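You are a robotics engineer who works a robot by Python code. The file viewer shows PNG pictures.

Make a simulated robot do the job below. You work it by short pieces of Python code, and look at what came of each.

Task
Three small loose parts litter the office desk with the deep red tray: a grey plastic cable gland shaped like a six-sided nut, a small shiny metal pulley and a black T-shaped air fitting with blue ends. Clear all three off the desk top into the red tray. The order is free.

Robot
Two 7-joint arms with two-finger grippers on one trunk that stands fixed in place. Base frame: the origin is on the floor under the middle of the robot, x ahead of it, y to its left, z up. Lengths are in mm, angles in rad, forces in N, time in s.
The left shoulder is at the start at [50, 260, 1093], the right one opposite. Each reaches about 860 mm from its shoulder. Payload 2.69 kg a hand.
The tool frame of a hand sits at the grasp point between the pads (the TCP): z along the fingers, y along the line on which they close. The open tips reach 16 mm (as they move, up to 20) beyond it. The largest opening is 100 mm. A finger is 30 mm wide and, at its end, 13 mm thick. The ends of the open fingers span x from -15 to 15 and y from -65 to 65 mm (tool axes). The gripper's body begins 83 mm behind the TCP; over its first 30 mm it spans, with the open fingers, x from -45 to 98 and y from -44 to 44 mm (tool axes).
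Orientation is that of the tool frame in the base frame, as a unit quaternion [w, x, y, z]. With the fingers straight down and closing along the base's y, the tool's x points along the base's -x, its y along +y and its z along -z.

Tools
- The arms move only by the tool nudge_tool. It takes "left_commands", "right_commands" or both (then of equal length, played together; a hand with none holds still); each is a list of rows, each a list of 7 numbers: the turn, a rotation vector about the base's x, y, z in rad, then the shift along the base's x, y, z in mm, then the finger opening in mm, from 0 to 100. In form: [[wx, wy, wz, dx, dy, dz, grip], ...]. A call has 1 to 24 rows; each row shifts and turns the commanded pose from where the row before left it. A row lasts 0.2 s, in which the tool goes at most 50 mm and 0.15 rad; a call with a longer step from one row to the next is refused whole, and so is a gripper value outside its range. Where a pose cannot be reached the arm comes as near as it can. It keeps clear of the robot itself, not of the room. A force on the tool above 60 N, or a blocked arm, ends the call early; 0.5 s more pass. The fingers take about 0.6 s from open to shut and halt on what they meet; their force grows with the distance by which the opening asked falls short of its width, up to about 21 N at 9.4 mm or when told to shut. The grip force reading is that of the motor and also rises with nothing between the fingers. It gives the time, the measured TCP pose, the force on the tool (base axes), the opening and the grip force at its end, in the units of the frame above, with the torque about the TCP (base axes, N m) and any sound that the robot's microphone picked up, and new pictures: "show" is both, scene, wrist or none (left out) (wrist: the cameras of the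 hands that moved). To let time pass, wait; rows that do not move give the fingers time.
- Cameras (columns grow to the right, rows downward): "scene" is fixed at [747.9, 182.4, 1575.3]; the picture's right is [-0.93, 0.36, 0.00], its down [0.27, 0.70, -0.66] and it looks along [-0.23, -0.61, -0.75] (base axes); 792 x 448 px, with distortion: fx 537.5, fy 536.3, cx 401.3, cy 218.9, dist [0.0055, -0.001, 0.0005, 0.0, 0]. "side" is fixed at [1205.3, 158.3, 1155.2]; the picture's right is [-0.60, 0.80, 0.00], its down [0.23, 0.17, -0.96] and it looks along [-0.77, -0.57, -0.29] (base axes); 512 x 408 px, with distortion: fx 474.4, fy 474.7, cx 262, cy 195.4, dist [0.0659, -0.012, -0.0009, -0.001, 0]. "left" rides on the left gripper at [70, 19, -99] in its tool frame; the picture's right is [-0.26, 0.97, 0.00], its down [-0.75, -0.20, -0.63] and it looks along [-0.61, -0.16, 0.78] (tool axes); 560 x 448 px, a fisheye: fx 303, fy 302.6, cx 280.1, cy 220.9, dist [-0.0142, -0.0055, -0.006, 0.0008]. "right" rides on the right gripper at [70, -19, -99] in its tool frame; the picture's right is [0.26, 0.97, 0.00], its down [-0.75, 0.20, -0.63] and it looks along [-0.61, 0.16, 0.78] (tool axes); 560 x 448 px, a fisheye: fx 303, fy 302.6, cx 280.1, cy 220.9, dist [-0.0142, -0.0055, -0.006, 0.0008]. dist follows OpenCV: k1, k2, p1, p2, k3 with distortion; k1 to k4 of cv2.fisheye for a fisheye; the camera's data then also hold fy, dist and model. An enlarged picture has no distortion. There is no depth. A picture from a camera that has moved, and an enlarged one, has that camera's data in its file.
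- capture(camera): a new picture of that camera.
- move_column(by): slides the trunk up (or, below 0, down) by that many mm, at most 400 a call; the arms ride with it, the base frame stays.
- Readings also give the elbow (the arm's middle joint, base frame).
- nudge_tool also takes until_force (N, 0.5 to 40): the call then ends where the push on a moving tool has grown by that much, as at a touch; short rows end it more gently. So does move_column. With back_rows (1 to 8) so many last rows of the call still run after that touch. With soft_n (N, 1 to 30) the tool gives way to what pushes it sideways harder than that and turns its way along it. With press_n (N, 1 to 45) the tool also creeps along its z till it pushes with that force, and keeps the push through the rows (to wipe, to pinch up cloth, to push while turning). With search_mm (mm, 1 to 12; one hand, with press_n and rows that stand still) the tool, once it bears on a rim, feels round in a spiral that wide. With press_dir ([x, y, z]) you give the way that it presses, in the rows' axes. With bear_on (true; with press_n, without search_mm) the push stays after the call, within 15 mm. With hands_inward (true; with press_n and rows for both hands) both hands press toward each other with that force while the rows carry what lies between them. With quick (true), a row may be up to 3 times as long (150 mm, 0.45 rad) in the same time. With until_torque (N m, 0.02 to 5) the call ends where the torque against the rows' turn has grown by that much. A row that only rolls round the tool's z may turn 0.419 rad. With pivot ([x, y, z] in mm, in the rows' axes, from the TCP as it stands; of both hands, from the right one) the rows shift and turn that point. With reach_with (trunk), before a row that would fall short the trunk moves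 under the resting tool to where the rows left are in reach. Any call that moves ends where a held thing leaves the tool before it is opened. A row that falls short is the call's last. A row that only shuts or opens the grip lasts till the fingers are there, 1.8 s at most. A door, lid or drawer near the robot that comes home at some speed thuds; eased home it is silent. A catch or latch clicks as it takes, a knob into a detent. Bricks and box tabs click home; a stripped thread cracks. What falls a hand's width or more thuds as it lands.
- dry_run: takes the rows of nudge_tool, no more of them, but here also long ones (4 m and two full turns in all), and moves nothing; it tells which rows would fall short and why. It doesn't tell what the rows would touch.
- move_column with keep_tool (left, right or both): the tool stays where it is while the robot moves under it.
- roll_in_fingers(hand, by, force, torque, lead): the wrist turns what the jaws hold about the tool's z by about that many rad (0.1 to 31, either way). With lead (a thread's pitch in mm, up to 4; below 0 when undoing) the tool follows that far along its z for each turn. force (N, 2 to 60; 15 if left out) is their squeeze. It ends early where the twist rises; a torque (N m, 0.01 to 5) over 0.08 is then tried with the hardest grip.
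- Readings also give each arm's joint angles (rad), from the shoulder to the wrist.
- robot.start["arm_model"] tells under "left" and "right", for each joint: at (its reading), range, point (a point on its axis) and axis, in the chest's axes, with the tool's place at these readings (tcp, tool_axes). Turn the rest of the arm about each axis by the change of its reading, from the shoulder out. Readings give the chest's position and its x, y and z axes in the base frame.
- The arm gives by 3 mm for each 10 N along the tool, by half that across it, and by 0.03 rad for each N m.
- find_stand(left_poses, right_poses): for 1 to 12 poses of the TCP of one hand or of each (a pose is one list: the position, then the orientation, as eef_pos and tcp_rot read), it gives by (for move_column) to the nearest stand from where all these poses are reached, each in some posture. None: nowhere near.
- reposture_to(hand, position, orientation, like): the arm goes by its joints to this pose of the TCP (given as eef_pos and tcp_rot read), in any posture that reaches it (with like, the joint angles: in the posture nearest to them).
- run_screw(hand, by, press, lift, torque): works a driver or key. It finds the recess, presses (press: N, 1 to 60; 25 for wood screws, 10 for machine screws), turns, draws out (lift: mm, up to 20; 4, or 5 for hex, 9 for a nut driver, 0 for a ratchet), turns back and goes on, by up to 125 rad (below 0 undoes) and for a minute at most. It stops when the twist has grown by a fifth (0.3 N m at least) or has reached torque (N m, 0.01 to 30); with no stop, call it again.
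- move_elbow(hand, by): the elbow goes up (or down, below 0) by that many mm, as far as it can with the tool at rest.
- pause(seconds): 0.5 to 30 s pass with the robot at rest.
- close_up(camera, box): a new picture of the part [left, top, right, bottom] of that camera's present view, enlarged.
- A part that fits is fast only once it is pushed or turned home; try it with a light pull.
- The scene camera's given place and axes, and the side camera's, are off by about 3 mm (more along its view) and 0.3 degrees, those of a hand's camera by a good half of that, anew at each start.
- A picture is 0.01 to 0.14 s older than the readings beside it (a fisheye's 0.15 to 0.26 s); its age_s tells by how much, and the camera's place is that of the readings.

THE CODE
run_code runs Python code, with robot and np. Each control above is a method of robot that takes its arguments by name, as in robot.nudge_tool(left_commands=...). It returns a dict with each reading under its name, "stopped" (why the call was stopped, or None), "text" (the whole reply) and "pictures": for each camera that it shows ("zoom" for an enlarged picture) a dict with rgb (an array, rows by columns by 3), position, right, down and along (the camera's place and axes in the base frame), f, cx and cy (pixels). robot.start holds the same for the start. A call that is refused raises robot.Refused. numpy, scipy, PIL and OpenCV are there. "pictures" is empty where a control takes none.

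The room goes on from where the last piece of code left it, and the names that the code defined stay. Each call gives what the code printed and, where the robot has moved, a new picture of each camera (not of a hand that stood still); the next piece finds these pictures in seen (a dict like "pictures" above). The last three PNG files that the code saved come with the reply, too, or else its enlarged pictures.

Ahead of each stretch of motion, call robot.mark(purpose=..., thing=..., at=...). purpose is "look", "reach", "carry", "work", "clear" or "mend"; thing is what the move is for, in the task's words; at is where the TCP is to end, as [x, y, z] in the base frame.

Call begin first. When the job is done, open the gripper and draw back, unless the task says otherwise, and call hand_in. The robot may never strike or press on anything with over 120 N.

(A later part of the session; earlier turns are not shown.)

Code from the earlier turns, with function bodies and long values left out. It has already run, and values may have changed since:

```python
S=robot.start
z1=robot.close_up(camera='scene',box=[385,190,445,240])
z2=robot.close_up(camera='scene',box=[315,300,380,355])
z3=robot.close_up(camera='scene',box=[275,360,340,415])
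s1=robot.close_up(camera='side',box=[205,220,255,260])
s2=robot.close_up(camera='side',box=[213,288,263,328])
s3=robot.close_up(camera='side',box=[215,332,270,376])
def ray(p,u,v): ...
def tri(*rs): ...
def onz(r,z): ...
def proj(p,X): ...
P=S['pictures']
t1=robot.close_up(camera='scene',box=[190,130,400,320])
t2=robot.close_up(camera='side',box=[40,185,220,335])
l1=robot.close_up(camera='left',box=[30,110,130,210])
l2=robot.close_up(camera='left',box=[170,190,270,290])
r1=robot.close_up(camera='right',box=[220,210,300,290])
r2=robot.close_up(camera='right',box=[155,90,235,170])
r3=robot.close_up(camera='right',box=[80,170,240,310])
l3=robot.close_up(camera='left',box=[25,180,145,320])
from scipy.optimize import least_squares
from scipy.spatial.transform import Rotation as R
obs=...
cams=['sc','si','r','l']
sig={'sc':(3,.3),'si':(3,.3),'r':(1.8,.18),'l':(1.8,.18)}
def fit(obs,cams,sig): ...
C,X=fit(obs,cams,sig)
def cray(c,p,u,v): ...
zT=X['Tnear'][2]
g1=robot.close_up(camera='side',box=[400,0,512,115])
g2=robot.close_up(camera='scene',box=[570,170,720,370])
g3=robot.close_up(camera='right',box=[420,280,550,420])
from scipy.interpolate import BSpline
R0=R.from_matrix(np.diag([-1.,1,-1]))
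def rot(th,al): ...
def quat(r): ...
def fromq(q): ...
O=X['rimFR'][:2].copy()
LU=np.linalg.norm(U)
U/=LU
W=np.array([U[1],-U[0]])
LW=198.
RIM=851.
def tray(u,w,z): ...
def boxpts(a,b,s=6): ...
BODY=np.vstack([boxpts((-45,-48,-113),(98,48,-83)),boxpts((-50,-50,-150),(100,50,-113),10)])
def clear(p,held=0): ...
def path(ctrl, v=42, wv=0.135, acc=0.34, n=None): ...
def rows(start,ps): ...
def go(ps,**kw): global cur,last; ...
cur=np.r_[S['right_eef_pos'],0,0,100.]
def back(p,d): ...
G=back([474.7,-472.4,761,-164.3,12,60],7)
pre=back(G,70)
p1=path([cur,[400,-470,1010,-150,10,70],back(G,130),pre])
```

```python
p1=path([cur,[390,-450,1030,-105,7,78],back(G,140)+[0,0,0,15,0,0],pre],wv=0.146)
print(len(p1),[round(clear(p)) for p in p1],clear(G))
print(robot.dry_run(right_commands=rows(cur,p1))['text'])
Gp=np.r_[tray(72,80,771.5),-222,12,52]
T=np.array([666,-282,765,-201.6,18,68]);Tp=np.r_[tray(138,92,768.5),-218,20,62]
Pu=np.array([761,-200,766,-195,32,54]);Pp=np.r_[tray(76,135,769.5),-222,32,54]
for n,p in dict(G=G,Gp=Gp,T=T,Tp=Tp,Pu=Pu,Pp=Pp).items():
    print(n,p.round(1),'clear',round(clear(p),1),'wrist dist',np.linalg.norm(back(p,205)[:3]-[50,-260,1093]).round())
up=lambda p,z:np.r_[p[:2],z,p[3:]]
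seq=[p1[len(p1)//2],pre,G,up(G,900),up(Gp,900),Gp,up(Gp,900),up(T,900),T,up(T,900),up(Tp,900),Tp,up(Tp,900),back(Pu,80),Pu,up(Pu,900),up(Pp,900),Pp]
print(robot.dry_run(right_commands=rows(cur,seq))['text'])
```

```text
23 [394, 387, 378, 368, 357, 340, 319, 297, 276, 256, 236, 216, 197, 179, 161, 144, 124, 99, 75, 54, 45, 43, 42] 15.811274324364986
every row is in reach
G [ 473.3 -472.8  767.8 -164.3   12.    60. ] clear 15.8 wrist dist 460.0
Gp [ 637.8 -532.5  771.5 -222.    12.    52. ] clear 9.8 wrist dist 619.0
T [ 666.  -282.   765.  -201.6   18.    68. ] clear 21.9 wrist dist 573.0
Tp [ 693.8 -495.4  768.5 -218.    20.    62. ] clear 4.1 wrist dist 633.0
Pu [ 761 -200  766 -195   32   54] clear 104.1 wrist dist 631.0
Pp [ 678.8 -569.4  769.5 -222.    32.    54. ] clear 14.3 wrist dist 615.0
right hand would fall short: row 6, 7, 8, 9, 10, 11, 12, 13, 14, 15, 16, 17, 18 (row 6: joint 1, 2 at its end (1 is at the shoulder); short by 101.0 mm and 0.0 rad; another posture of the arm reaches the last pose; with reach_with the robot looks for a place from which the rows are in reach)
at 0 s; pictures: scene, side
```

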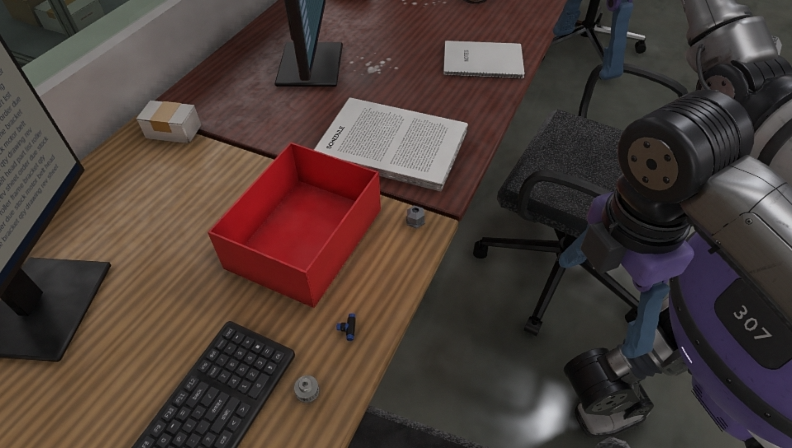

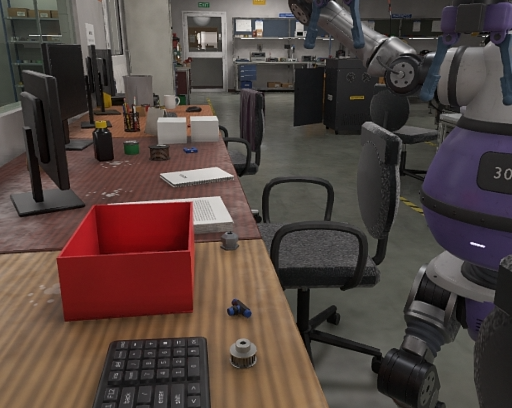

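```python
AM=S['arm_model']['right'];CH=np.array(S['chest position']);CA=np.array(S['chest axes'])
lo,hi=np.array(AM['range']).T
def fk(q,ch=CH):
    Rm=R.identity();t=np.zeros(3);pts=[]
    for i in range(7):
        p=np.array(AM['point'][i]);a=np.array(AM['axis'][i]);a=a/np.linalg.norm(a)
        pts.append(Rm.apply(p)+t+ch)
        r=R.from_rotvec(a*(q[i]-AM['at'][i]))
        t=t+Rm.apply(p-r.apply(p));Rm=Rm*r
    return Rm.apply(AM['tcp'])+t+ch,Rm*R.from_matrix(np.array(AM['tool_axes']).T),np.array(pts)
def ik(p,q0,ez=None):
    def res(q):
        x,r,pts=fk(q)
        return np.r_[x-p[:3],300*(r*rot(p[3],p[4]).inv()).as_rotvec(),0.3*(q-q0),0 if ez is None else 0.1*(pts[3,2]-ez)]
    s=least_squares(res,np.clip(q0,lo+.01,hi-.01),bounds=(lo,hi));return s.x,np.linalg.norm(s.fun[:6])
q0=np.array(S['right_joint angles'])
np.set_printoptions(suppress=True,linewidth=160)
pre=back(G,125)
for ez in (1150,1100,1050,1000):
    q,e=ik(pre,np.array([1.3,1.0,1.2,1.5,-1,1.3,0]),ez)
    print('ez',ez,q.round(2),round(e,2),fk(q)[2][3].round())
    for s in np.linspace(0,1,7):
        x,r,pts=fk(q0+(q-q0)*s);print('   ',x.round(),r.apply([0,0,1]).round(2),pts[3].round())
    qq=q
    for n,p in dict(G=G,Gu=up(G,900),Gpu=up(Gp,900),Gp=Gp,Tu=up(T,900),T=T,Tp=Tp,Pu=Pu,Pp=Pp).items():
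        qq,e=ik(p,qq);print('  ',n,qq.round(2),round(e,1),fk(qq)[2][3].round())
print('right chair back top',onz(ray(P['side'],380,125),900),onz(ray(P['side'],380,125),950),'arm rest',tri(ray(P['side'],315,226),ray(P['scene'],560,182)))
```

```text
ez 1150 [ 2.46  1.41 -2.57  1.84 -1.49  1.22  0.09] 0.22 [ 104. -584. 1133.]
    [ 282. -344. 1171.] [ 0. -0. -1.] [  51. -539. 1271.]
    [ 301. -416. 1139.] [ 0.11  0.14 -0.98] [   5. -562. 1222.]
    [ 324. -461. 1082.] [ 0.18  0.26 -0.95] [  -7. -578. 1164.]
    [ 359. -470. 1016.] [ 0.21  0.34 -0.92] [  11. -588. 1117.]
    [ 399. -456.  958.] [ 0.2   0.34 -0.92] [  47. -591. 1094.]
    [ 431. -450.  915.] [ 0.19  0.24 -0.95] [  84. -589. 1102.]
    [ 448. -480.  890.] [ 0.2   0.06 -0.98] [ 104. -584. 1133.]
   G [ 2.04  1.2  -2.57  1.69 -1.48  0.8   0.12] 0.0 [ 171. -565. 1137.]
   Gu [ 2.35  1.31 -2.47  1.77 -1.44  1.2   0.09] 0.0 [ 129. -576. 1150.]
   Gpu [ 1.9   0.74 -2.35  0.86 -1.16  1.18  0.73] 0.0 [ 293. -473. 1163.]
   Gp [ 1.63  0.69 -2.32  0.75 -1.12  0.98  0.71] 0.0 [ 313. -460. 1095.]
   Tu [ 1.96  0.46 -2.32  1.21 -1.29  1.03  1.01] 0.0 [ 334. -393. 1197.]
   T [ 1.72  0.4  -2.37  1.11 -1.38  0.82  1.08] 0.0 [ 358. -375. 1125.]
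   Tp [ 1.54  0.54 -2.26  0.59 -1.22  0.9   0.73] 0.0 [ 340. -417. 1073.]
   Pu [ 1.53  0.08 -2.34  0.61 -1.42  0.73  0.97] 0.0 [ 379. -271. 1067.]
   Pp [ 1.62  0.67 -2.44  0.79 -1.42  0.66  1.01] 0.0 [ 317. -455. 1092.]
ez 1100 [ 1.76  1.47 -1.79  1.84 -1.58  1.34  0.09] 0.0 [ 101. -587. 1099.]
    [ 282. -344. 1171.] [ 0. -0. -1.] [  51. -539. 1271.]
    [ 305. -407. 1144.] [ 0.1   0.09 -0.99] [  18. -559. 1231.]
    [ 327. -457. 1098.] [ 0.17  0.17 -0.97] [   5. -575. 1186.]
    [ 354. -484. 1040.] [ 0.2   0.21 -0.96] [  12. -585. 1143.]
    [ 386. -489.  980.] [ 0.21  0.21 -0.95] [  35. -590. 1111.]
    [ 419. -483.  929.] [ 0.2   0.17 -0.97] [  67. -591. 1095.]
    [ 448. -480.  890.] [ 0.2   0.06 -0.98] [ 101. -587. 1099.]
   G [ 1.54  1.33 -1.9   1.69 -1.65  1.    0.12] 0.0 [ 147. -576. 1083.]
   Gu [ 1.75  1.39 -1.76  1.77 -1.56  1.35  0.1 ] 0.0 [ 127. -582. 1104.]
   Gpu [ 1.67  0.83 -1.78  0.86 -1.58  1.37  0.77] 0.0 [ 286. -490. 1114.]
   Gp [ 1.44  0.77 -1.78  0.75 -1.56  1.14  0.76] 0.0 [ 298. -475. 1056.]
   Tu [ 1.69  0.58 -1.78  1.21 -1.7   1.31  1.04] 0.0 [ 334. -425. 1123.]
   T [ 1.48  0.53 -1.84  1.11 -1.79  1.08  1.08] 0.0 [ 342. -410. 1060.]
   Tp [ 1.4   0.6  -1.75  0.59 -1.66  1.04  0.75] 0.0 [ 329. -429. 1043.]
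   Pu [ 1.4   0.15 -1.85  0.61 -1.89  0.88  0.95] 0.0 [ 373. -290. 1033.]
   Pp [ 1.42  0.77 -1.86  0.79 -1.86  0.85  0.99] 0.0 [ 296. -476. 1050.]
ez 1050 [ 0.64  1.4  -0.54  1.84 -1.7   1.5   0.08] 0.0 [ 103. -584. 1050.]
    [ 282. -344. 1171.] [ 0. -0. -1.] [  51. -539. 1271.]
    [ 315. -391. 1145.] [ 0.08  0.06 -1.  ] [  43. -559. 1234.]
    [ 343. -433. 1107.] [ 0.14  0.09 -0.99] [  41. -575. 1196.]
    [ 370. -466. 1059.] [ 0.17  0.11 -0.98] [  47. -585. 1156.]
    [ 396. -485. 1004.] [ 0.19  0.11 -0.98] [  60. -590. 1118.]
    [ 422. -490.  946.] [ 0.2   0.09 -0.98] [  78. -590. 1082.]
    [ 448. -480.  890.] [ 0.2   0.06 -0.98] [ 103. -584. 1050.]
   G [ 0.52  1.23 -0.66  1.69 -1.89  1.29  0.05] 0.0 [ 124. -568.  996.]
   Gu [ 0.75  1.28 -0.56  1.77 -1.76  1.6   0.08] 0.0 [ 133. -574. 1028.]
   Gpu [ 1.26  0.74 -0.79  0.86 -2.26  1.66  0.67] 0.0 [ 295. -473. 1030.]
   Gp [ 1.08  0.69 -0.8   0.75 -2.27  1.41  0.66] 0.0 [ 289. -459.  981.]
   Tu [ 1.22  0.48 -0.89  1.21 -2.32  1.7   0.85] 0.0 [ 335. -399. 1001.]
   T [ 1.03  0.46 -0.95  1.11 -2.4   1.44  0.86] 0.0 [ 315. -391.  947.]
   Tp [ 1.16  0.54 -0.88  0.59 -2.35  1.24  0.65] 0.0 [ 321. -417.  988.]
   Pu [ 1.17  0.12 -1.04  0.61 -2.56  1.07  0.78] 0.0 [ 357. -283.  974.]
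   Pp [ 1.04  0.71 -0.89  0.79 -2.45  1.09  0.8 ] 0.0 [ 280. -464.  974.]
ez 1000 [ 0.4   1.24 -0.18  1.84 -1.82  1.66  0.05] 0.0 [ 110. -572. 1000.]
    [ 282. -344. 1171.] [ 0. -0. -1.] [  51. -539. 1271.]
    [ 315. -392. 1146.] [ 0.08  0.05 -1.  ] [  49. -562. 1228.]
    [ 344. -434. 1108.] [ 0.14  0.08 -0.99] [  52. -579. 1182.]
    [ 372. -467. 1061.] [ 0.18  0.09 -0.98] [  59. -588. 1135.]
    [ 398. -487. 1006.] [ 0.2   0.09 -0.98] [  72. -590. 1088.]
    [ 423. -491.  948.] [ 0.2   0.08 -0.98] [  89. -585. 1042.]
    [ 448. -480.  890.] [ 0.2   0.06 -0.98] [ 110. -572. 1000.]
   G [ 0.33  1.08 -0.32  1.69 -2.02  1.46 -0.02] 0.0 [ 119. -549.  947.]
   Gu [ 0.57  1.14 -0.27  1.77 -1.89  1.75  0.04] 0.0 [ 143. -559.  985.]
   Gpu [ 1.2   0.68 -0.57  0.86 -2.45  1.72  0.61] 0.0 [ 301. -459. 1013.]
   Gp [ 1.02  0.63 -0.57  0.75 -2.45  1.46  0.6 ] 0.0 [ 291. -446.  965.]
   Tu [ 1.13  0.4  -0.69  1.21 -2.49  1.77  0.77] 0.0 [ 335. -379.  975.]
   T [ 0.94  0.39 -0.74  1.11 -2.56  1.51  0.78] 0.0 [ 310. -373.  923.]
   Tp [ 1.11  0.5  -0.67  0.59 -2.53  1.27  0.6 ] 0.0 [ 321. -408.  976.]
   Pu [ 1.12  0.09 -0.85  0.61 -2.72  1.1   0.72] 0.0 [ 353. -274.  963.]
   Pp [ 0.98  0.66 -0.66  0.79 -2.61  1.13  0.72] 0.0 [ 281. -453.  956.]
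right chair back top [-401.3 -517.9  900. ] [ -86.6 -385.4  950. ] arm rest (array([  74.2, -509.1,  671.5]), [15.5, 15.5])
at 0 s; pictures: none, as the robot has not moved
```

```python
pre=back(G,85);pre[5]=100
q,e=ik(pre,np.array([1.2,1.38,-1.35,1.8,-1.7,1.3,0.1]))
print(q.round(2),e,pre.round(1),clear(pre))
def clearR(x,r,g=50):
    pts=[BODY,boxpts((-15,-g-15,-83),(15,g+15,20))]
    Q=r.apply(np.vstack(pts))+x
    u=(Q[:,:2]-O)@U;w=(Q[:,:2]-O)@W;dz=np.maximum(Q[:,2]-RIM,0)
    du=np.maximum(np.maximum(-u,u-LU),0);dw=np.maximum(np.maximum(-w,w-LW),0)
    return float(np.sqrt(du**2+dw**2+dz**2).min())
for s in np.linspace(0,1,11):
    x,r,pts=fk(q0+(q-q0)*s);print('   ',x.round(),r.apply([0,0,1]).round(2),pts[3].round(),round(clearR(x,r)))
print([round(clear(p)) for p in path([pre,back(G,45),G],v=25)])
```

```text
[ 1.23  1.44 -1.32  1.81 -1.66  1.29  0.1 ] 3.164462453919183e-05 [ 456.3 -477.6  851.  -164.3   12.   100. ] 39.876279536693254
    [ 282. -344. 1171.] [ 0. -0. -1.] [  51. -539. 1271.] 397
    [ 302. -379. 1155.] [ 0.06  0.06 -1.  ] [  37. -552. 1249.] 375
    [ 320. -412. 1133.] [ 0.11  0.1  -0.99] [  27. -563. 1225.] 344
    [ 337. -441. 1104.] [ 0.15  0.13 -0.98] [  23. -572. 1200.] 295
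    [ 354. -465. 1071.] [ 0.17  0.16 -0.97] [  23. -580. 1175.] 244
    [ 371. -482. 1034.] [ 0.19  0.17 -0.97] [  29. -585. 1151.] 197
    [ 388. -491.  995.] [ 0.2   0.17 -0.96] [  39. -589. 1129.] 154
    [ 406. -494.  955.] [ 0.2   0.16 -0.97] [  52. -591. 1110.] 111
    [ 423. -492.  918.] [ 0.2   0.14 -0.97] [  69. -590. 1095.] 73
    [ 440. -485.  882.] [ 0.2   0.1  -0.97] [  89. -589. 1083.] 48
    [ 456. -478.  851.] [ 0.2   0.06 -0.98] [ 110. -585. 1077.] 40
[38, 36, 34, 32, 20, 16]
at 0 s; pictures: none, as the robot has not moved
```

```python
robot.mark(purpose='reach',thing='grey plastic cable gland',at=[float(x) for x in G[:3]])
last=robot.reposture_to(hand='right',position=[float(x) for x in pre[:3]],orientation=[float(x) for x in quat(rot(pre[3],pre[4]))],like=[float(x) for x in q])
print(last['text']);cur=pre.copy()
w=robot.capture(camera='right')['pictures']['right']
uv=proj(w,X['gland'])[0];print(uv)
a1=robot.close_up(camera='right',box=[int(uv[0]-70),int(uv[1]-80),int(uv[0]+70),int(uv[1]+60)])
print(proj(a1,[X['gland'],X['ghex'],X['ghex2'],X['gbase']]))
```

```text
time_s: 3.7
left_eef_pos: [443.1, -29.2, 1092.9]
left_tcp_rot: [-0.001, 0.0, 1.0, 0.001]
left_contact_force: [1.1, -0.3, 0.8]
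left_wrist_torque: [0.01, 0.0, 0.01]
left_gripper_width: 99.9
left_grasp_force: 0.1
left_joint angles: [1.934, 0.08, -1.415, 1.36, -1.246, 1.817, -1.791]
left_elbow: [356.2, 267.9, 1213.2]
right_eef_pos: [456.1, -477.8, 850.0]
right_tcp_rot: [-0.015, 0.985, 0.135, 0.102]
right_contact_force: [-0.2, 0.3, 0.1]
right_wrist_torque: [-0.01, 0.01, 0.02]
right_gripper_width: 100.1
right_grasp_force: 0.1
right_joint angles: [1.171, 1.438, -1.257, 1.806, -1.66, 1.295, 0.096]
right_elbow: [110.0, -583.0, 1076.1]
trunk travel left (down, up): [-151.0, 171.0]
chest position: [-0.6, -0.5, 1093.4]
chest axes: [[1.0, 0.0, 0.0], [0.0, 1.0, 0.0], [0.0, 0.0, 1.0]]
[279.66461517 127.38173097]
[[282.60078629 350.85146132]
 [203.56980277 265.27188812]
 [307.15237564 236.67610829]
 [202.11627051 249.95310204]]
at 4 s; pictures: scene, right, side, 027_zoom.png
```

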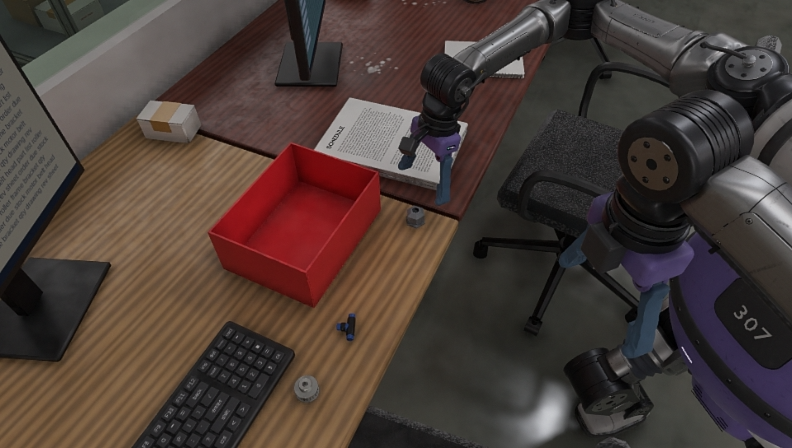

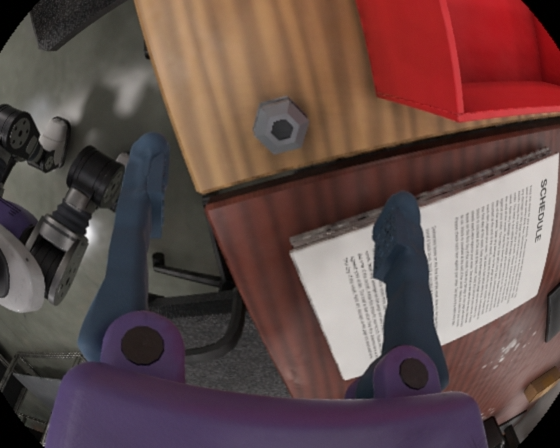

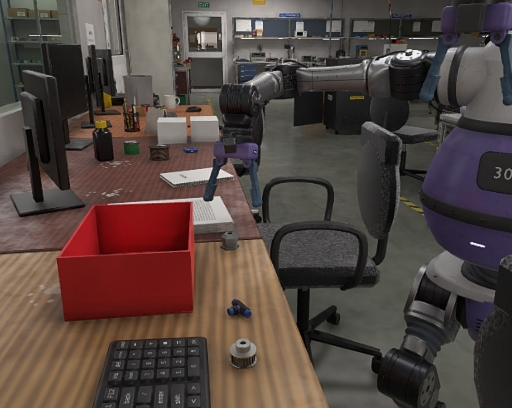

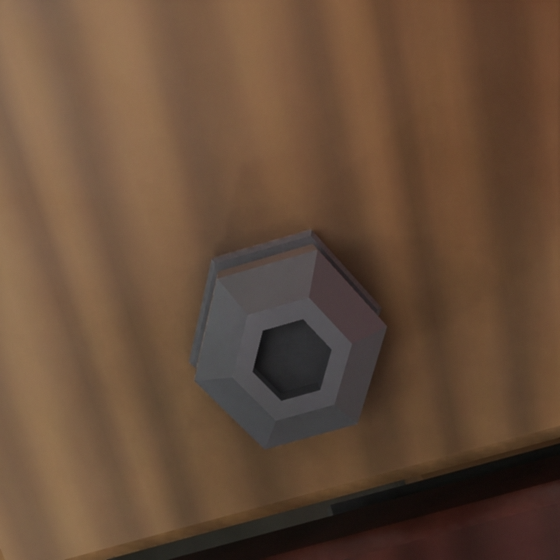

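```python
def axes(p):
    if 'pictures' in p: p=p['pictures']['zoom']
    return np.stack([p['right'],p['down'],p['along']],1)
def fit(obs,cams,sig,quiet=False):
    names=list(obs)
    rays={n:[(c,axes(p))+ray(p,u,v) for c,p,u,v in obs[n]] for n in names}
    x0=np.concatenate([np.zeros(6*len(cams))]+[tri(*[(o,d) for c,A,o,d in rays[n]])[0] for n in names])
    def res(x):
        out=[];C={c:x[6*i:6*i+6] for i,c in enumerate(cams)}
        for c in cams: out+=list(C[c][:3]/sig[c][0])+list(C[c][3:]/np.radians(sig[c][1]))
        for j,n in enumerate(names):
            X=x[6*len(cams)+3*j:][:3]
            for c,A,o,d in rays[n]:
                out+=list(np.cross(X-o-A@C[c][:3],R.from_rotvec(A@C[c][3:]).apply(d))/0.6)
        return np.array(out)
    r=least_squares(res,x0,x_scale='jac')
    sd=np.sqrt(np.diag(np.linalg.inv(r.jac.T@r.jac)))
    C={c:r.x[6*i:6*i+6] for i,c in enumerate(cams)}
    for c in cams: print(c,C[c][:3].round(1),np.degrees(C[c][3:]).round(2))
    X={}
    for j,n in enumerate(names):
        X[n]=r.x[6*len(cams)+3*j:][:3];print(n,X[n].round(1),sd[6*len(cams)+3*j:][:3].round(1))
    print('cost',r.cost)
    return C,X
def cray(c,p,u,v):
    o,d=ray(p,u,v);A=axes(p);return o+A@C[c][:3],R.from_rotvec(A@C[c][3:]).apply(d)
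obs['gland'].append(('r',a1,292.5,360));obs['ghex'].append(('r',a1,217,279));obs['ghex2'].append(('r',a1,317,249))
obs['botFR'].append(('r',w,377,97));obs['rimFR'].append(('r',w,458,122))
C,X=fit(obs,cams,sig)
hx=np.array([onz(cray('r',a1,*uv),X['ghex'][2]) for uv in [(217,279),(317,249),(387,324),(360,422),(268,448),(196,380)]]);c=hx.mean(0)
print(c,np.degrees(np.arctan2(*(hx-c)[:,1::-1].T)).round(1),np.linalg.norm(hx-c,axis=1).round(1))
```

```text
sc [-1.1  3.   5.9] [-0.33 -0.31 -0.2 ]
si [-1.8  2.  -1.2] [-0.    0.17 -0.1 ]
r [-0.4 -0.5 -2.3] [ 0.  -0.1 -0.1]
l [ 1.2  0.7 -1.2] [-0.07  0.07 -0.  ]
gland [ 474.5 -473.8  773.1] [0.6 0.6 1.8]
pulley [ 766.  -201.7  767.7] [1.1 0.9 1.7]
Tnear [ 677.  -262.1  746.7] [1.  0.9 1.8]
Tstem [ 691.2 -291.8  747.2] [1.1 1.1 2. ]
rimNR [ 717.4 -346.4  849.5] [1.  0.8 1.6]
botNR [ 717.8 -346.6  740.9] [1.  0.9 1.8]
rimNL [ 855.5 -490.8  849.2] [1.2 1.1 1.8]
botNL [ 855.8 -489.5  740.5] [1.3 1.6 2.2]
rimFL [ 668.  -668.1  850.2] [1.  1.2 1.9]
rimFR [ 530.4 -526.   849.7] [0.7 1.  1.8]
botFR [ 530.9 -525.2  741.9] [0.7 1.1 2.3]
gbase [ 479.4 -454.   740.1] [1.1 1.2 2.1]
ghex [ 479.4 -455.   765.7] [0.6 0.6 1.9]
ghex2 [ 492.9 -468.6  765.9] [0.6 0.6 1.9]
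cost 13.72960756036604
[ 474.73333333 -473.71666667  765.7       ] [  76.1   16.   -44.  -104.  -163.5  135.5] [19.1 18.9 18.8 19.2 18.9 19. ]
at 4 s; pictures: none, as the robot has not moved
```

```python
O=X['rimFR'][:2].copy();U=X['rimNR'][:2]-O;LU=np.linalg.norm(U);U/=LU;W=np.array([U[1],-U[0]]);DESK=740.3;FLOOR=744.;RIM=850.
G=back([474.6,-473.7,760,-164.3,12,58],7)
mid=back(G,45);mid[5]=64
ps=path([cur,mid,G],v=26)
print([round(clear(p)) for p in ps])
shut=lambda p,g=0:np.r_[p[:5],g]
go(np.vstack([ps,shut(G)]))
a2=robot.close_up(camera='side',box=[170,150,300,270])
```

```text
[38, 36, 34, 32, 20, 16]
stop None t 6.2 aim [ 473.2 -474.1  766.8 -164.3   12.     0. ] 
 pos [473.2, -473.8, 766.7] rot err [ 0.08  0.07 -0.08] F [0.2, 0.0, 0.2] w 0.0 gf 18.4 
 q [1.042, 1.333, -1.319, 1.689, -1.744, 1.115, 0.094] elbow [135.7, -575.2, 1048.0] chest [-0.6, -0.5, 1093.4]
at 6 s; pictures: scene, right, side, 030_zoom.png
```

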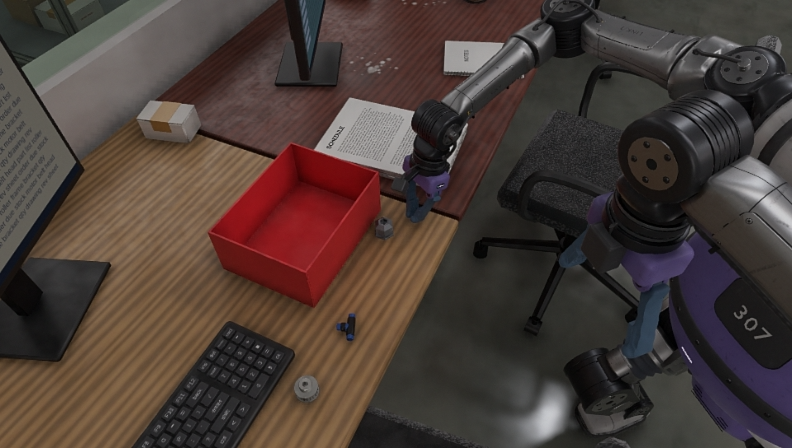

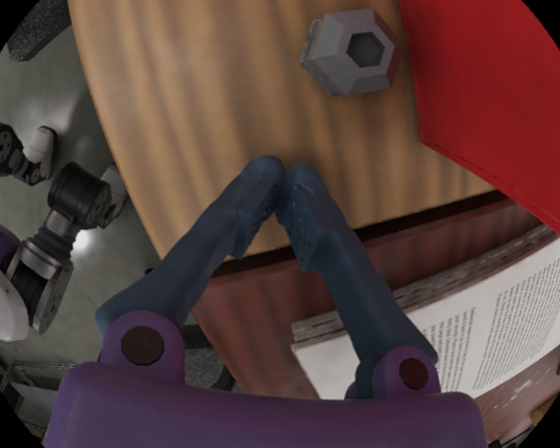

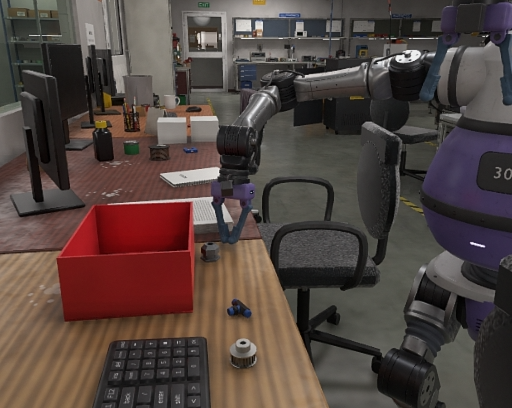

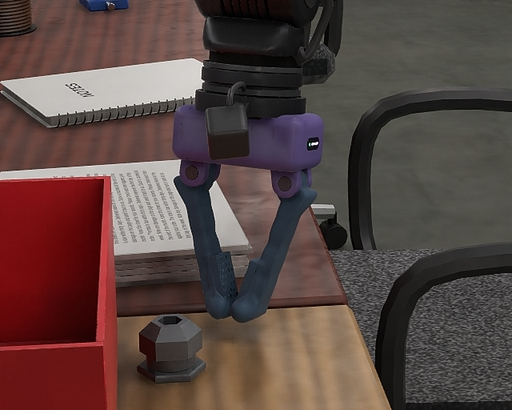

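```python
print(last['text'])
b1=robot.close_up(camera='side',box=[195,205,265,268])
b2=robot.close_up(camera='scene',box=[365,185,445,245])
b3=robot.close_up(camera='right',box=[200,130,360,290])
tcp=np.array(last['right_eef_pos']);Rt=fromq(last['right_tcp_rot'])
def cproj(c,p,Xs):
    if 'pictures' in p: p=p['pictures']['zoom']
    A=axes(p);o=p['position']+A@C[c][:3]
    Y=R.from_rotvec(A@C[c][3:]).inv().apply(np.atleast_2d(Xs)-o)+p['position']
    return proj(p,Y)
pts=tcp+Rt.apply([[0,0,0],[0,0,16],[15,0,16],[-15,0,16]])
for c,b in (('si',b1),('sc',b2),('r',b3)): print(cproj(c,b,pts).round())
```

```text
time_s: 6.2
left_eef_pos: [443.2, -29.2, 1092.9]
left_tcp_rot: [-0.001, 0.0, 1.0, 0.001]
left_contact_force: [-0.1, -0.6, -0.9]
left_wrist_torque: [0.0, 0.02, -0.01]
left_gripper_width: 99.9
left_grasp_force: 0.1
left_joint angles: [1.934, 0.08, -1.415, 1.36, -1.246, 1.817, -1.791]
left_elbow: [356.2, 267.9, 1213.2]
right_eef_pos: [473.2, -473.8, 766.7]
right_tcp_rot: [-0.015, 0.985, 0.135, 0.103]
right_contact_force: [0.2, 0.0, 0.2]
right_wrist_torque: [0.01, 0.01, -0.02]
right_gripper_width: 0.0
right_grasp_force: 18.4
right_joint angles: [1.042, 1.333, -1.319, 1.689, -1.744, 1.115, 0.094]
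right_elbow: [135.7, -575.2, 1048.0]
right joints allow a turn about the tool's z of: [2.793, -2.967]
trunk travel left (down, up): [-151.0, 171.0]
chest position: [-0.6, -0.5, 1093.4]
chest axes: [[1.0, 0.0, 0.0], [0.0, 1.0, 0.0], [0.0, 0.0, 1.0]]
[[255. 200.]
 [252. 246.]
 [233. 254.]
 [270. 239.]]
[[479. 201.]
 [468. 245.]
 [424. 261.]
 [511. 228.]]
[[290. 271.]
 [289. 202.]
 [321. 106.]
 [262. 287.]]
at 6 s; pictures: 032_zoom.png, 033_zoom.png, 034_zoom.png
```

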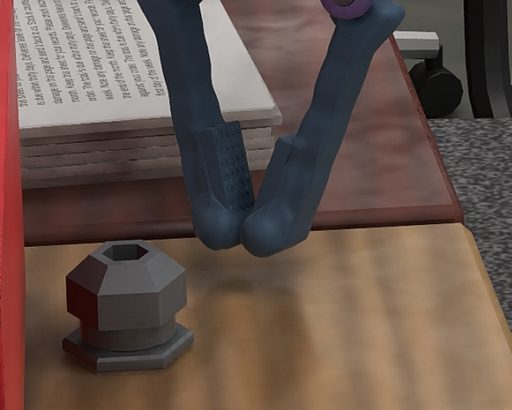

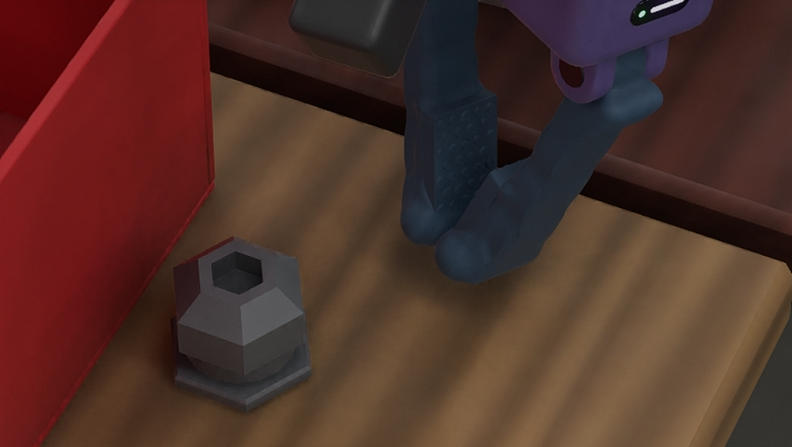

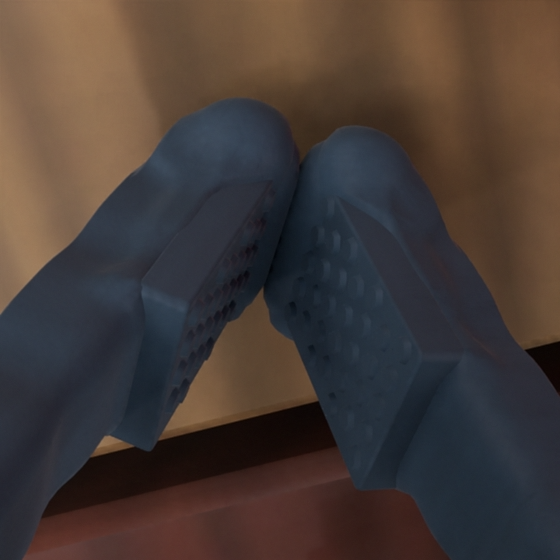

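```python
b4=robot.close_up(camera='right',box=[285,0,435,150])
print('top',tri(cray('si',b1,123,250),cray('sc',b2,237,272),cray('r',seen['right'],365.5,49.5)))
print('corner',tri(cray('si',b1,158,294),cray('sc',b2,245,346)),tri(cray('si',b1,99,295),cray('sc',b2,179,320)))
print('lower corner',tri(cray('si',b1,159,328),cray('sc',b2,245,376)),'base top',tri(cray('si',b1,162,358),cray('sc',b2,246,398)),'base bottom',tri(cray('si',b1,163,370),cray('sc',b2,246,411)))
print('tray corner',onz(cray('sc',b2,214,188),X['botFR'][2]),X['botFR'])
# fingertip outlines in the tool frame
for n,a,b,c_ in [('tipA',(260,236),(462,252),(245,150)),('tipB',(218,228),(425,219),(358,170))]:
    p,e=tri(cray('si',b1,*a),cray('sc',b2,*b),cray('r',b3,*c_));print(n,Rt.inv().apply(p-tcp).round(1),e)
for n,a,b,c_ in [('padA top',(281,138),(493,170),(190,303)),('padB top',(213,125),(434,113),(421,355))]:
    p,e=tri(cray('si',b1,*a),cray('sc',b2,*b),cray('r',b3,*c_));print(n,Rt.inv().apply(p-tcp).round(1),e)
```

```text
top (array([ 543.4, -467.4,  773.1]), [1.1, 0.4, 1.5])
corner (array([ 547.8, -450.3,  764.4]), [0.0, 0.0]) (array([ 561.1, -463.3,  765.5]), [0.3, 0.3])
lower corner (array([ 548.4, -449.6,  753.1]), [0.1, 0.1]) base top (array([ 548. , -449.7,  743. ]), [0.4, 0.4]) base bottom (array([ 548.6, -448.6,  739.3]), [0.2, 0.2])
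tray corner [ 531.4 -524.2  741.9] [ 530.93387885 -525.21890726  741.90599462]
tipA [ 9.7 -7.6  9.4] [0.8, 0.8, 0.9]
tipB [11.3  6.9  8.7] [0.9, 0.7, 1.1]
padA top [ 10.8 -12.6 -24.4] [0.5, 0.8, 0.6]
padB top [ 11.8  11.2 -25.6] [0.6, 0.9, 1.2]
at 6 s; pictures: 035_zoom.png
```

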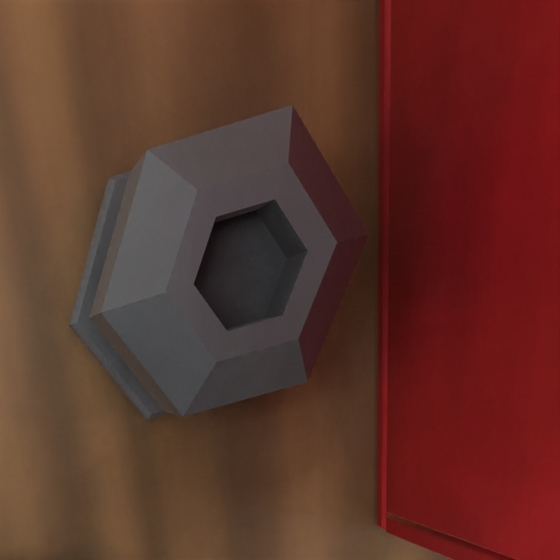

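```python
hx=np.array([onz(cray('r',b4,*uv),765.3) for uv in [(148,150),(292,105),(368,235),(307,383),(184,415),(102,314)]]);c=hx.mean(0)
print(c,np.degrees(np.arctan2(*(hx-c)[:,1::-1].T)).round(1),np.linalg.norm(hx-c,axis=1).round(1),(c[:2]-O)@U,(c[:2]-O)@W)
G2=back([c[0],c[1],760,-224,18,58],5)
m1=cur+[0,0,55,-20,2,45];m2=back(G2,75);m3=back(G2,35)
ps=path([cur,m1,m2,m3,G2],v=28,wv=0.145)
def gclear(p,c,r,top):
    g=p[5]/2
    Q=rot(p[3],p[4]).apply(np.vstack([boxpts((-15,g,-25),(15,g+15,19),3),boxpts((-15,-g-15,-25),(15,-g,19),3)]))+p[:3]
    return float(np.hypot(np.maximum(np.linalg.norm(Q[:,:2]-c[:2],axis=1)-r,0),np.maximum(Q[:,2]-top,0)).min())
for p in ps: print(p.round(),round(clear(p)),round(gclear(p,c,20,773)))
print(robot.dry_run(right_commands=rows(cur,ps))['text'])
```

```text
[ 542.63333333 -466.7         765.3       ] [  74.6   15.2  -45.3 -105.5 -165.3  135.3] [19.1 19.1 19.  19.2 18.9 19. ] 49.86246687295454 -34.29139729969448
[ 473. -474.  774. -167.   12.    6.] 22 30
[ 474. -474.  787. -172.   13.   17.] 35 30
[ 477. -472.  804. -180.   14.   30.] 41 31
[ 483. -470.  816. -188.   14.   40.] 38 35
[ 490. -466.  824. -196.   15.   48.] 37 39
[ 499. -462.  829. -205.   16.   52.] 35 42
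[ 510. -457.  831. -213.   17.   54.] 34 42
[ 522. -453.  828. -221.   18.   57.] 34 39
[ 532. -456.  807. -224.   18.   58.] 27 19
[ 537. -461.  784. -224.   18.   58.] 20 9
[ 540. -464.  770. -224.   18.   58.] 15 9
[ 542. -466.  765. -224.   18.   58.] 13 9
every row is in reach
at 6 s; pictures: scene, side
```

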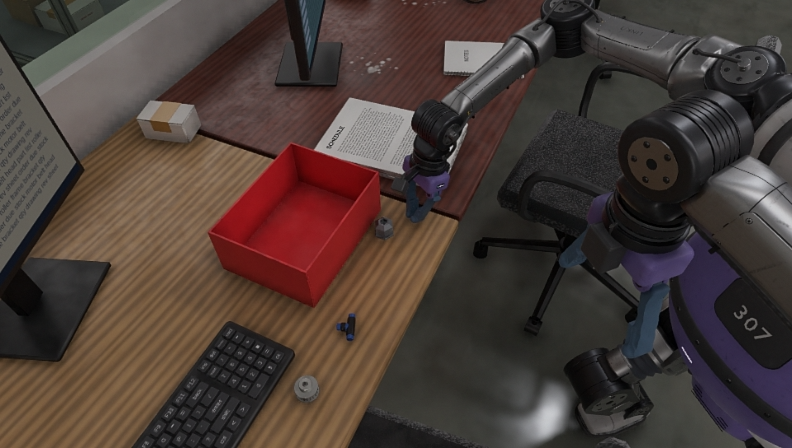

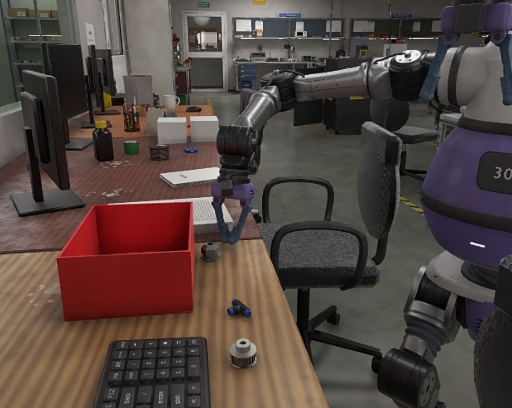

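```python
G2=back([c[0],c[1],759.5,-225,18,58],8)
m1=cur+[0,0,45,-22,2,48];m2=back(G2,62);m3=back(G2,30)
ps=path([cur,m1,m2,m3,G2],v=26,wv=0.145)
print([(round(clear(p)),round(gclear(p,c,20,773))) for p in ps])
robot.mark(purpose='mend',thing='grey plastic cable gland',at=[float(x) for x in G2[:3]])
go(ps)
a2=robot.close_up(camera='scene',box=[350,185,430,250])
```

```text
[(21, 31), (30, 30), (42, 28), (39, 28), (37, 29), (35, 31), (33, 32), (33, 31), (28, 18), (21, 9), (17, 9), (15, 9)]
stop None t 9.1 aim [ 540.9 -465.   767.1 -225.    18.    58. ] 
 pos [540.4, -467.1, 767.0] rot err [ 0.02  0.05 -0.14] F [-0.6, 0.0, -0.7] w 57.3 gf 0.2 
 q [1.096, 1.082, -1.314, 1.55, -2.093, 1.312, 1.309] elbow [204.6, -544.5, 1020.7] chest [-0.6, -0.5, 1093.7]
at 9 s; pictures: scene, right, side, 039_zoom.png
```

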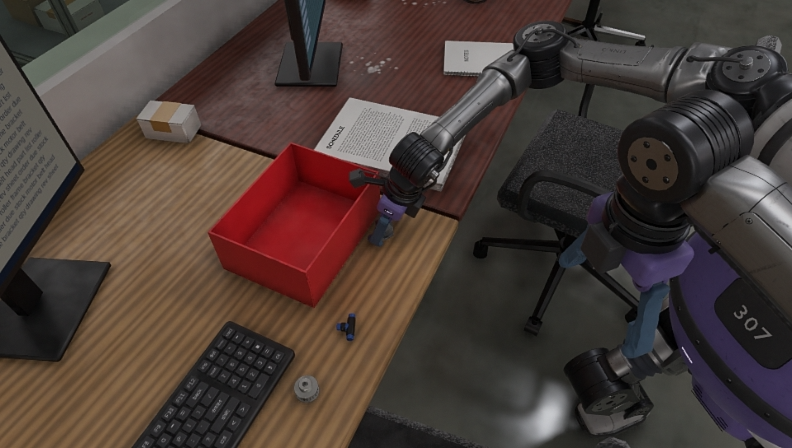

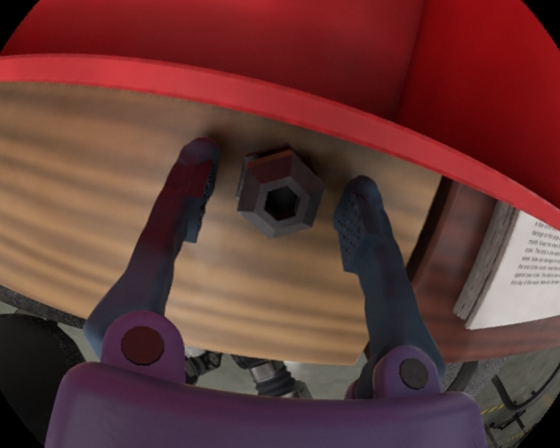

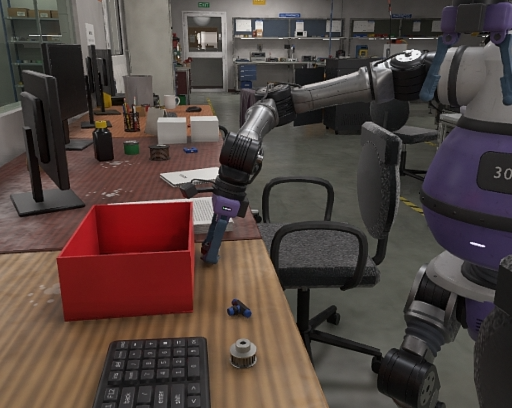

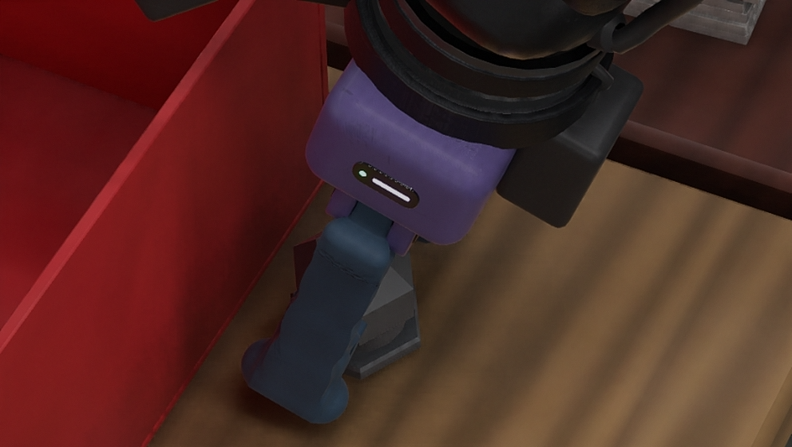

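```python
go([shut(cur,18)])
a2=robot.close_up(camera='right',box=[200,120,360,280])
```

```text
stop None t 9.8 aim [ 540.9 -465.   767.1 -225.    18.    18. ] 
 pos [540.3, -467.0, 766.9] rot err [ 0.02  0.05 -0.14] F [0.4, 0.0, 0.1] w 32.8 gf 20.4 
 q [1.096, 1.084, -1.314, 1.55, -2.093, 1.312, 1.309] elbow [204.6, -544.5, 1020.7] chest [-0.6, -0.5, 1093.7]
at 10 s; pictures: scene, right, side, 042_zoom.png
```

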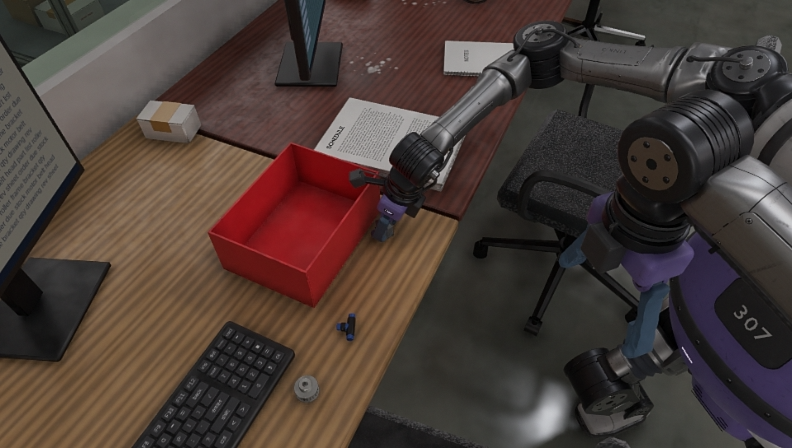

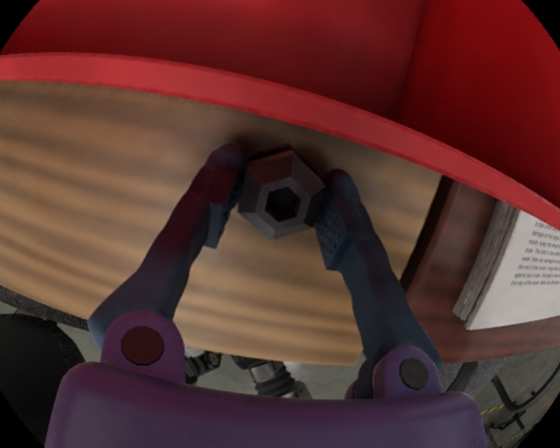

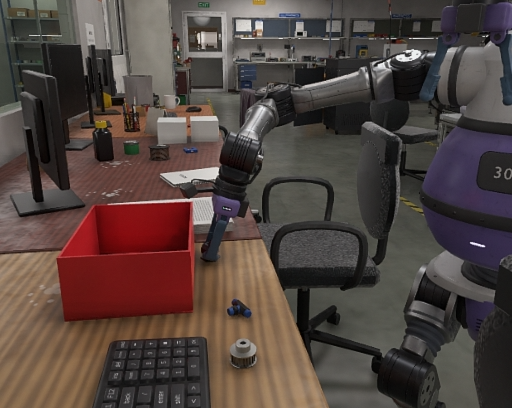

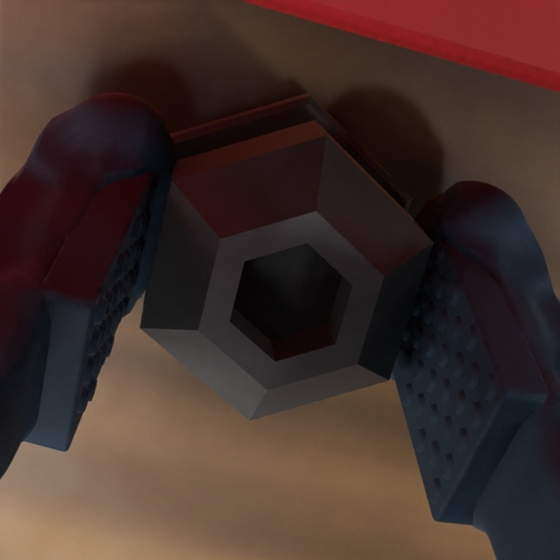

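```python
cur[:3]=last['right_eef_pos']
Gp=np.r_[tray(69,93,770.5),-225,18,18]
a=np.r_[tray(50,-48,830),-225,18,18];b=np.r_[tray(52,-48,915),-225,18,18];d=np.r_[tray(69,88,915),-225,18,18]
ps=path([cur,a,b,d,up(Gp,830),up(Gp,777)],v=36)
print([round(clear(p,1)) for p in ps],round(clear(shut(Gp,50))))
t=robot.dry_run(right_commands=rows(cur,np.vstack([ps,up(Gp,765)])))['text'];print(t)
if t.startswith('every'):
    robot.mark(purpose='carry',thing='grey plastic cable gland',at=[float(x) for x in Gp[:3]])
    go(ps)
    if not last['stopped'] and last['right_gripper_width']>28:
        go([up(Gp,z) for z in (774,772,770.5,769.5,768.5,767.5)],until_force=3)
```

```text
[0, 3, 8, 10, 27, 32, 29, 43, 41, 39, 20, 19, 16, 16] 14
every row is in reach
stop None t 13.0 aim [ 644.6 -545.2  777.  -225.    18.    18. ] 
 pos [644.2, -543.6, 775.9] rot err [ 0.02  0.05 -0.14] F [1.3, 1.1, 0.1] w 32.8 gf 21.6 
 q [1.227, 0.791, -1.264, 0.822, -2.021, 1.237, 0.848] elbow [282.6, -481.7, 1017.2] chest [-1.6, -0.1, 1093.3]
stop stopped in row 6 (right hand): the force on the tool changed by as much as was asked; the commanded pose now lies on the row's line, as far along as the tool got t 14.8 aim [ 644.6 -545.2  767.5 -225.    18.    18. ] 
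 pos [644.6, -543.0, 771.3] rot err [ 0.02  0.05 -0.14] F [0.4, 0.5, 0.3] w 32.8 gf 21.2 
 q [1.216, 0.784, -1.265, 0.81, -2.021, 1.223, 0.845] elbow [284.4, -479.0, 1011.1] chest [-1.6, -0.0, 1093.3]
at 15 s; pictures: scene, right, side
```

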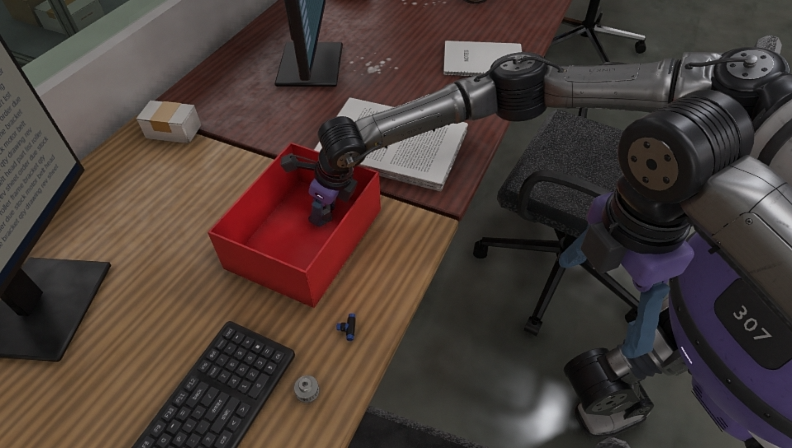

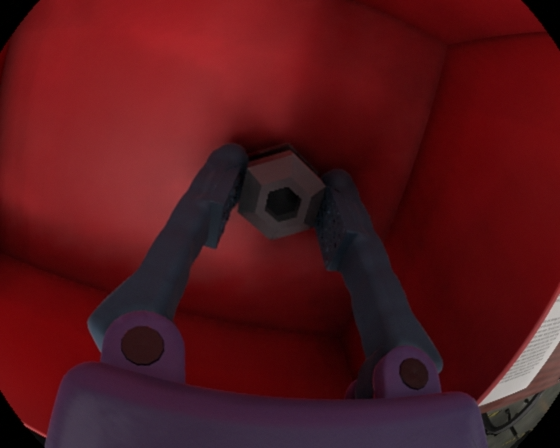

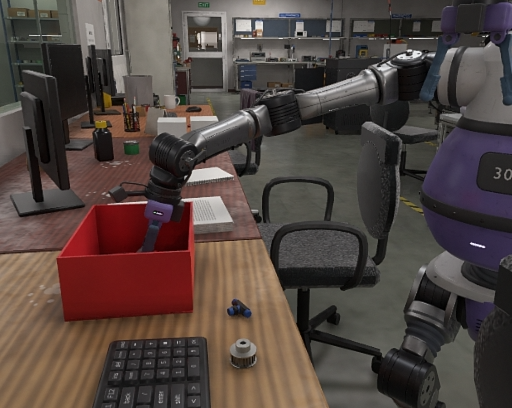

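```python
cur[:3]=last['right_eef_pos']
T=back([668.5,-283.6,751,-201.6,12,68],13)
preT=back(T,62)
op=shut(cur,50)
ctrl=[op,np.r_[tray(72,84,835),-225,18,50],np.r_[tray(85,70,905),-223,17,54],np.r_[tray(250,-85,910),-204,12,68],back(T,105),preT]
ps=path(ctrl,v=42)
print(len(ps),[round(clear(p)) for p in ps],round(clear(T)))
t=robot.dry_run(right_commands=rows(cur,np.vstack([op,ps,T])))['text'];print(t)
if t.startswith('every') and min(clear(p) for p in ps)>10:
    robot.mark(purpose='clear',thing='grey plastic cable gland',at=[float(x) for x in op[:3]])
    go([op])
    robot.mark(purpose='reach',thing='black T-shaped air fitting',at=[float(x) for x in T[:3]])
    go(ps)
    w=robot.capture(camera='right')['pictures']['right']
    uv=proj(w,[672,-285,747])[0];print(uv)
    a3=robot.close_up(camera='right',box=[int(uv[0]-70),int(uv[1]-70),int(uv[0]+70),int(uv[1]+70)])
    print(cproj('r',a3,[X['Tnear'],X['Tstem']]))
```

```text
13 [16, 23, 31, 43, 37, 33, 36, 42, 50, 61, 60, 57, 56] 13
every row is in reach
stop None t 15.4 aim [ 644.6 -543.   771.3 -225.    18.    50. ] 
 pos [644.6, -543.0, 771.2] rot err [ 0.02  0.05 -0.14] F [0.0, 0.2, -0.5] w 49.6 gf 0.0 
 q [1.216, 0.784, -1.265, 0.81, -2.021, 1.223, 0.846] elbow [284.4, -479.0, 1011.1] chest [-1.6, -0.0, 1093.3]
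stop None t 18.4 aim [ 654.  -277.9  824.4 -201.6   12.    68. ] 
 pos [653.6, -278.2, 824.6] rot err [-0.01  0.08 -0.19] F [-0.4, -1.0, 0.0] w 68.2 gf 0.0 
 q [1.304, 0.546, -1.29, 1.14, -2.004, 1.478, 0.944] elbow [333.0, -417.2, 1020.7] chest [-1.6, -0.0, 1093.3]
[280.59895166 124.84706637]
[[155.57319479 308.45964612]
 [313.06955017 198.83972176]]
at 18 s; pictures: scene, right, side, 052_zoom.png
```

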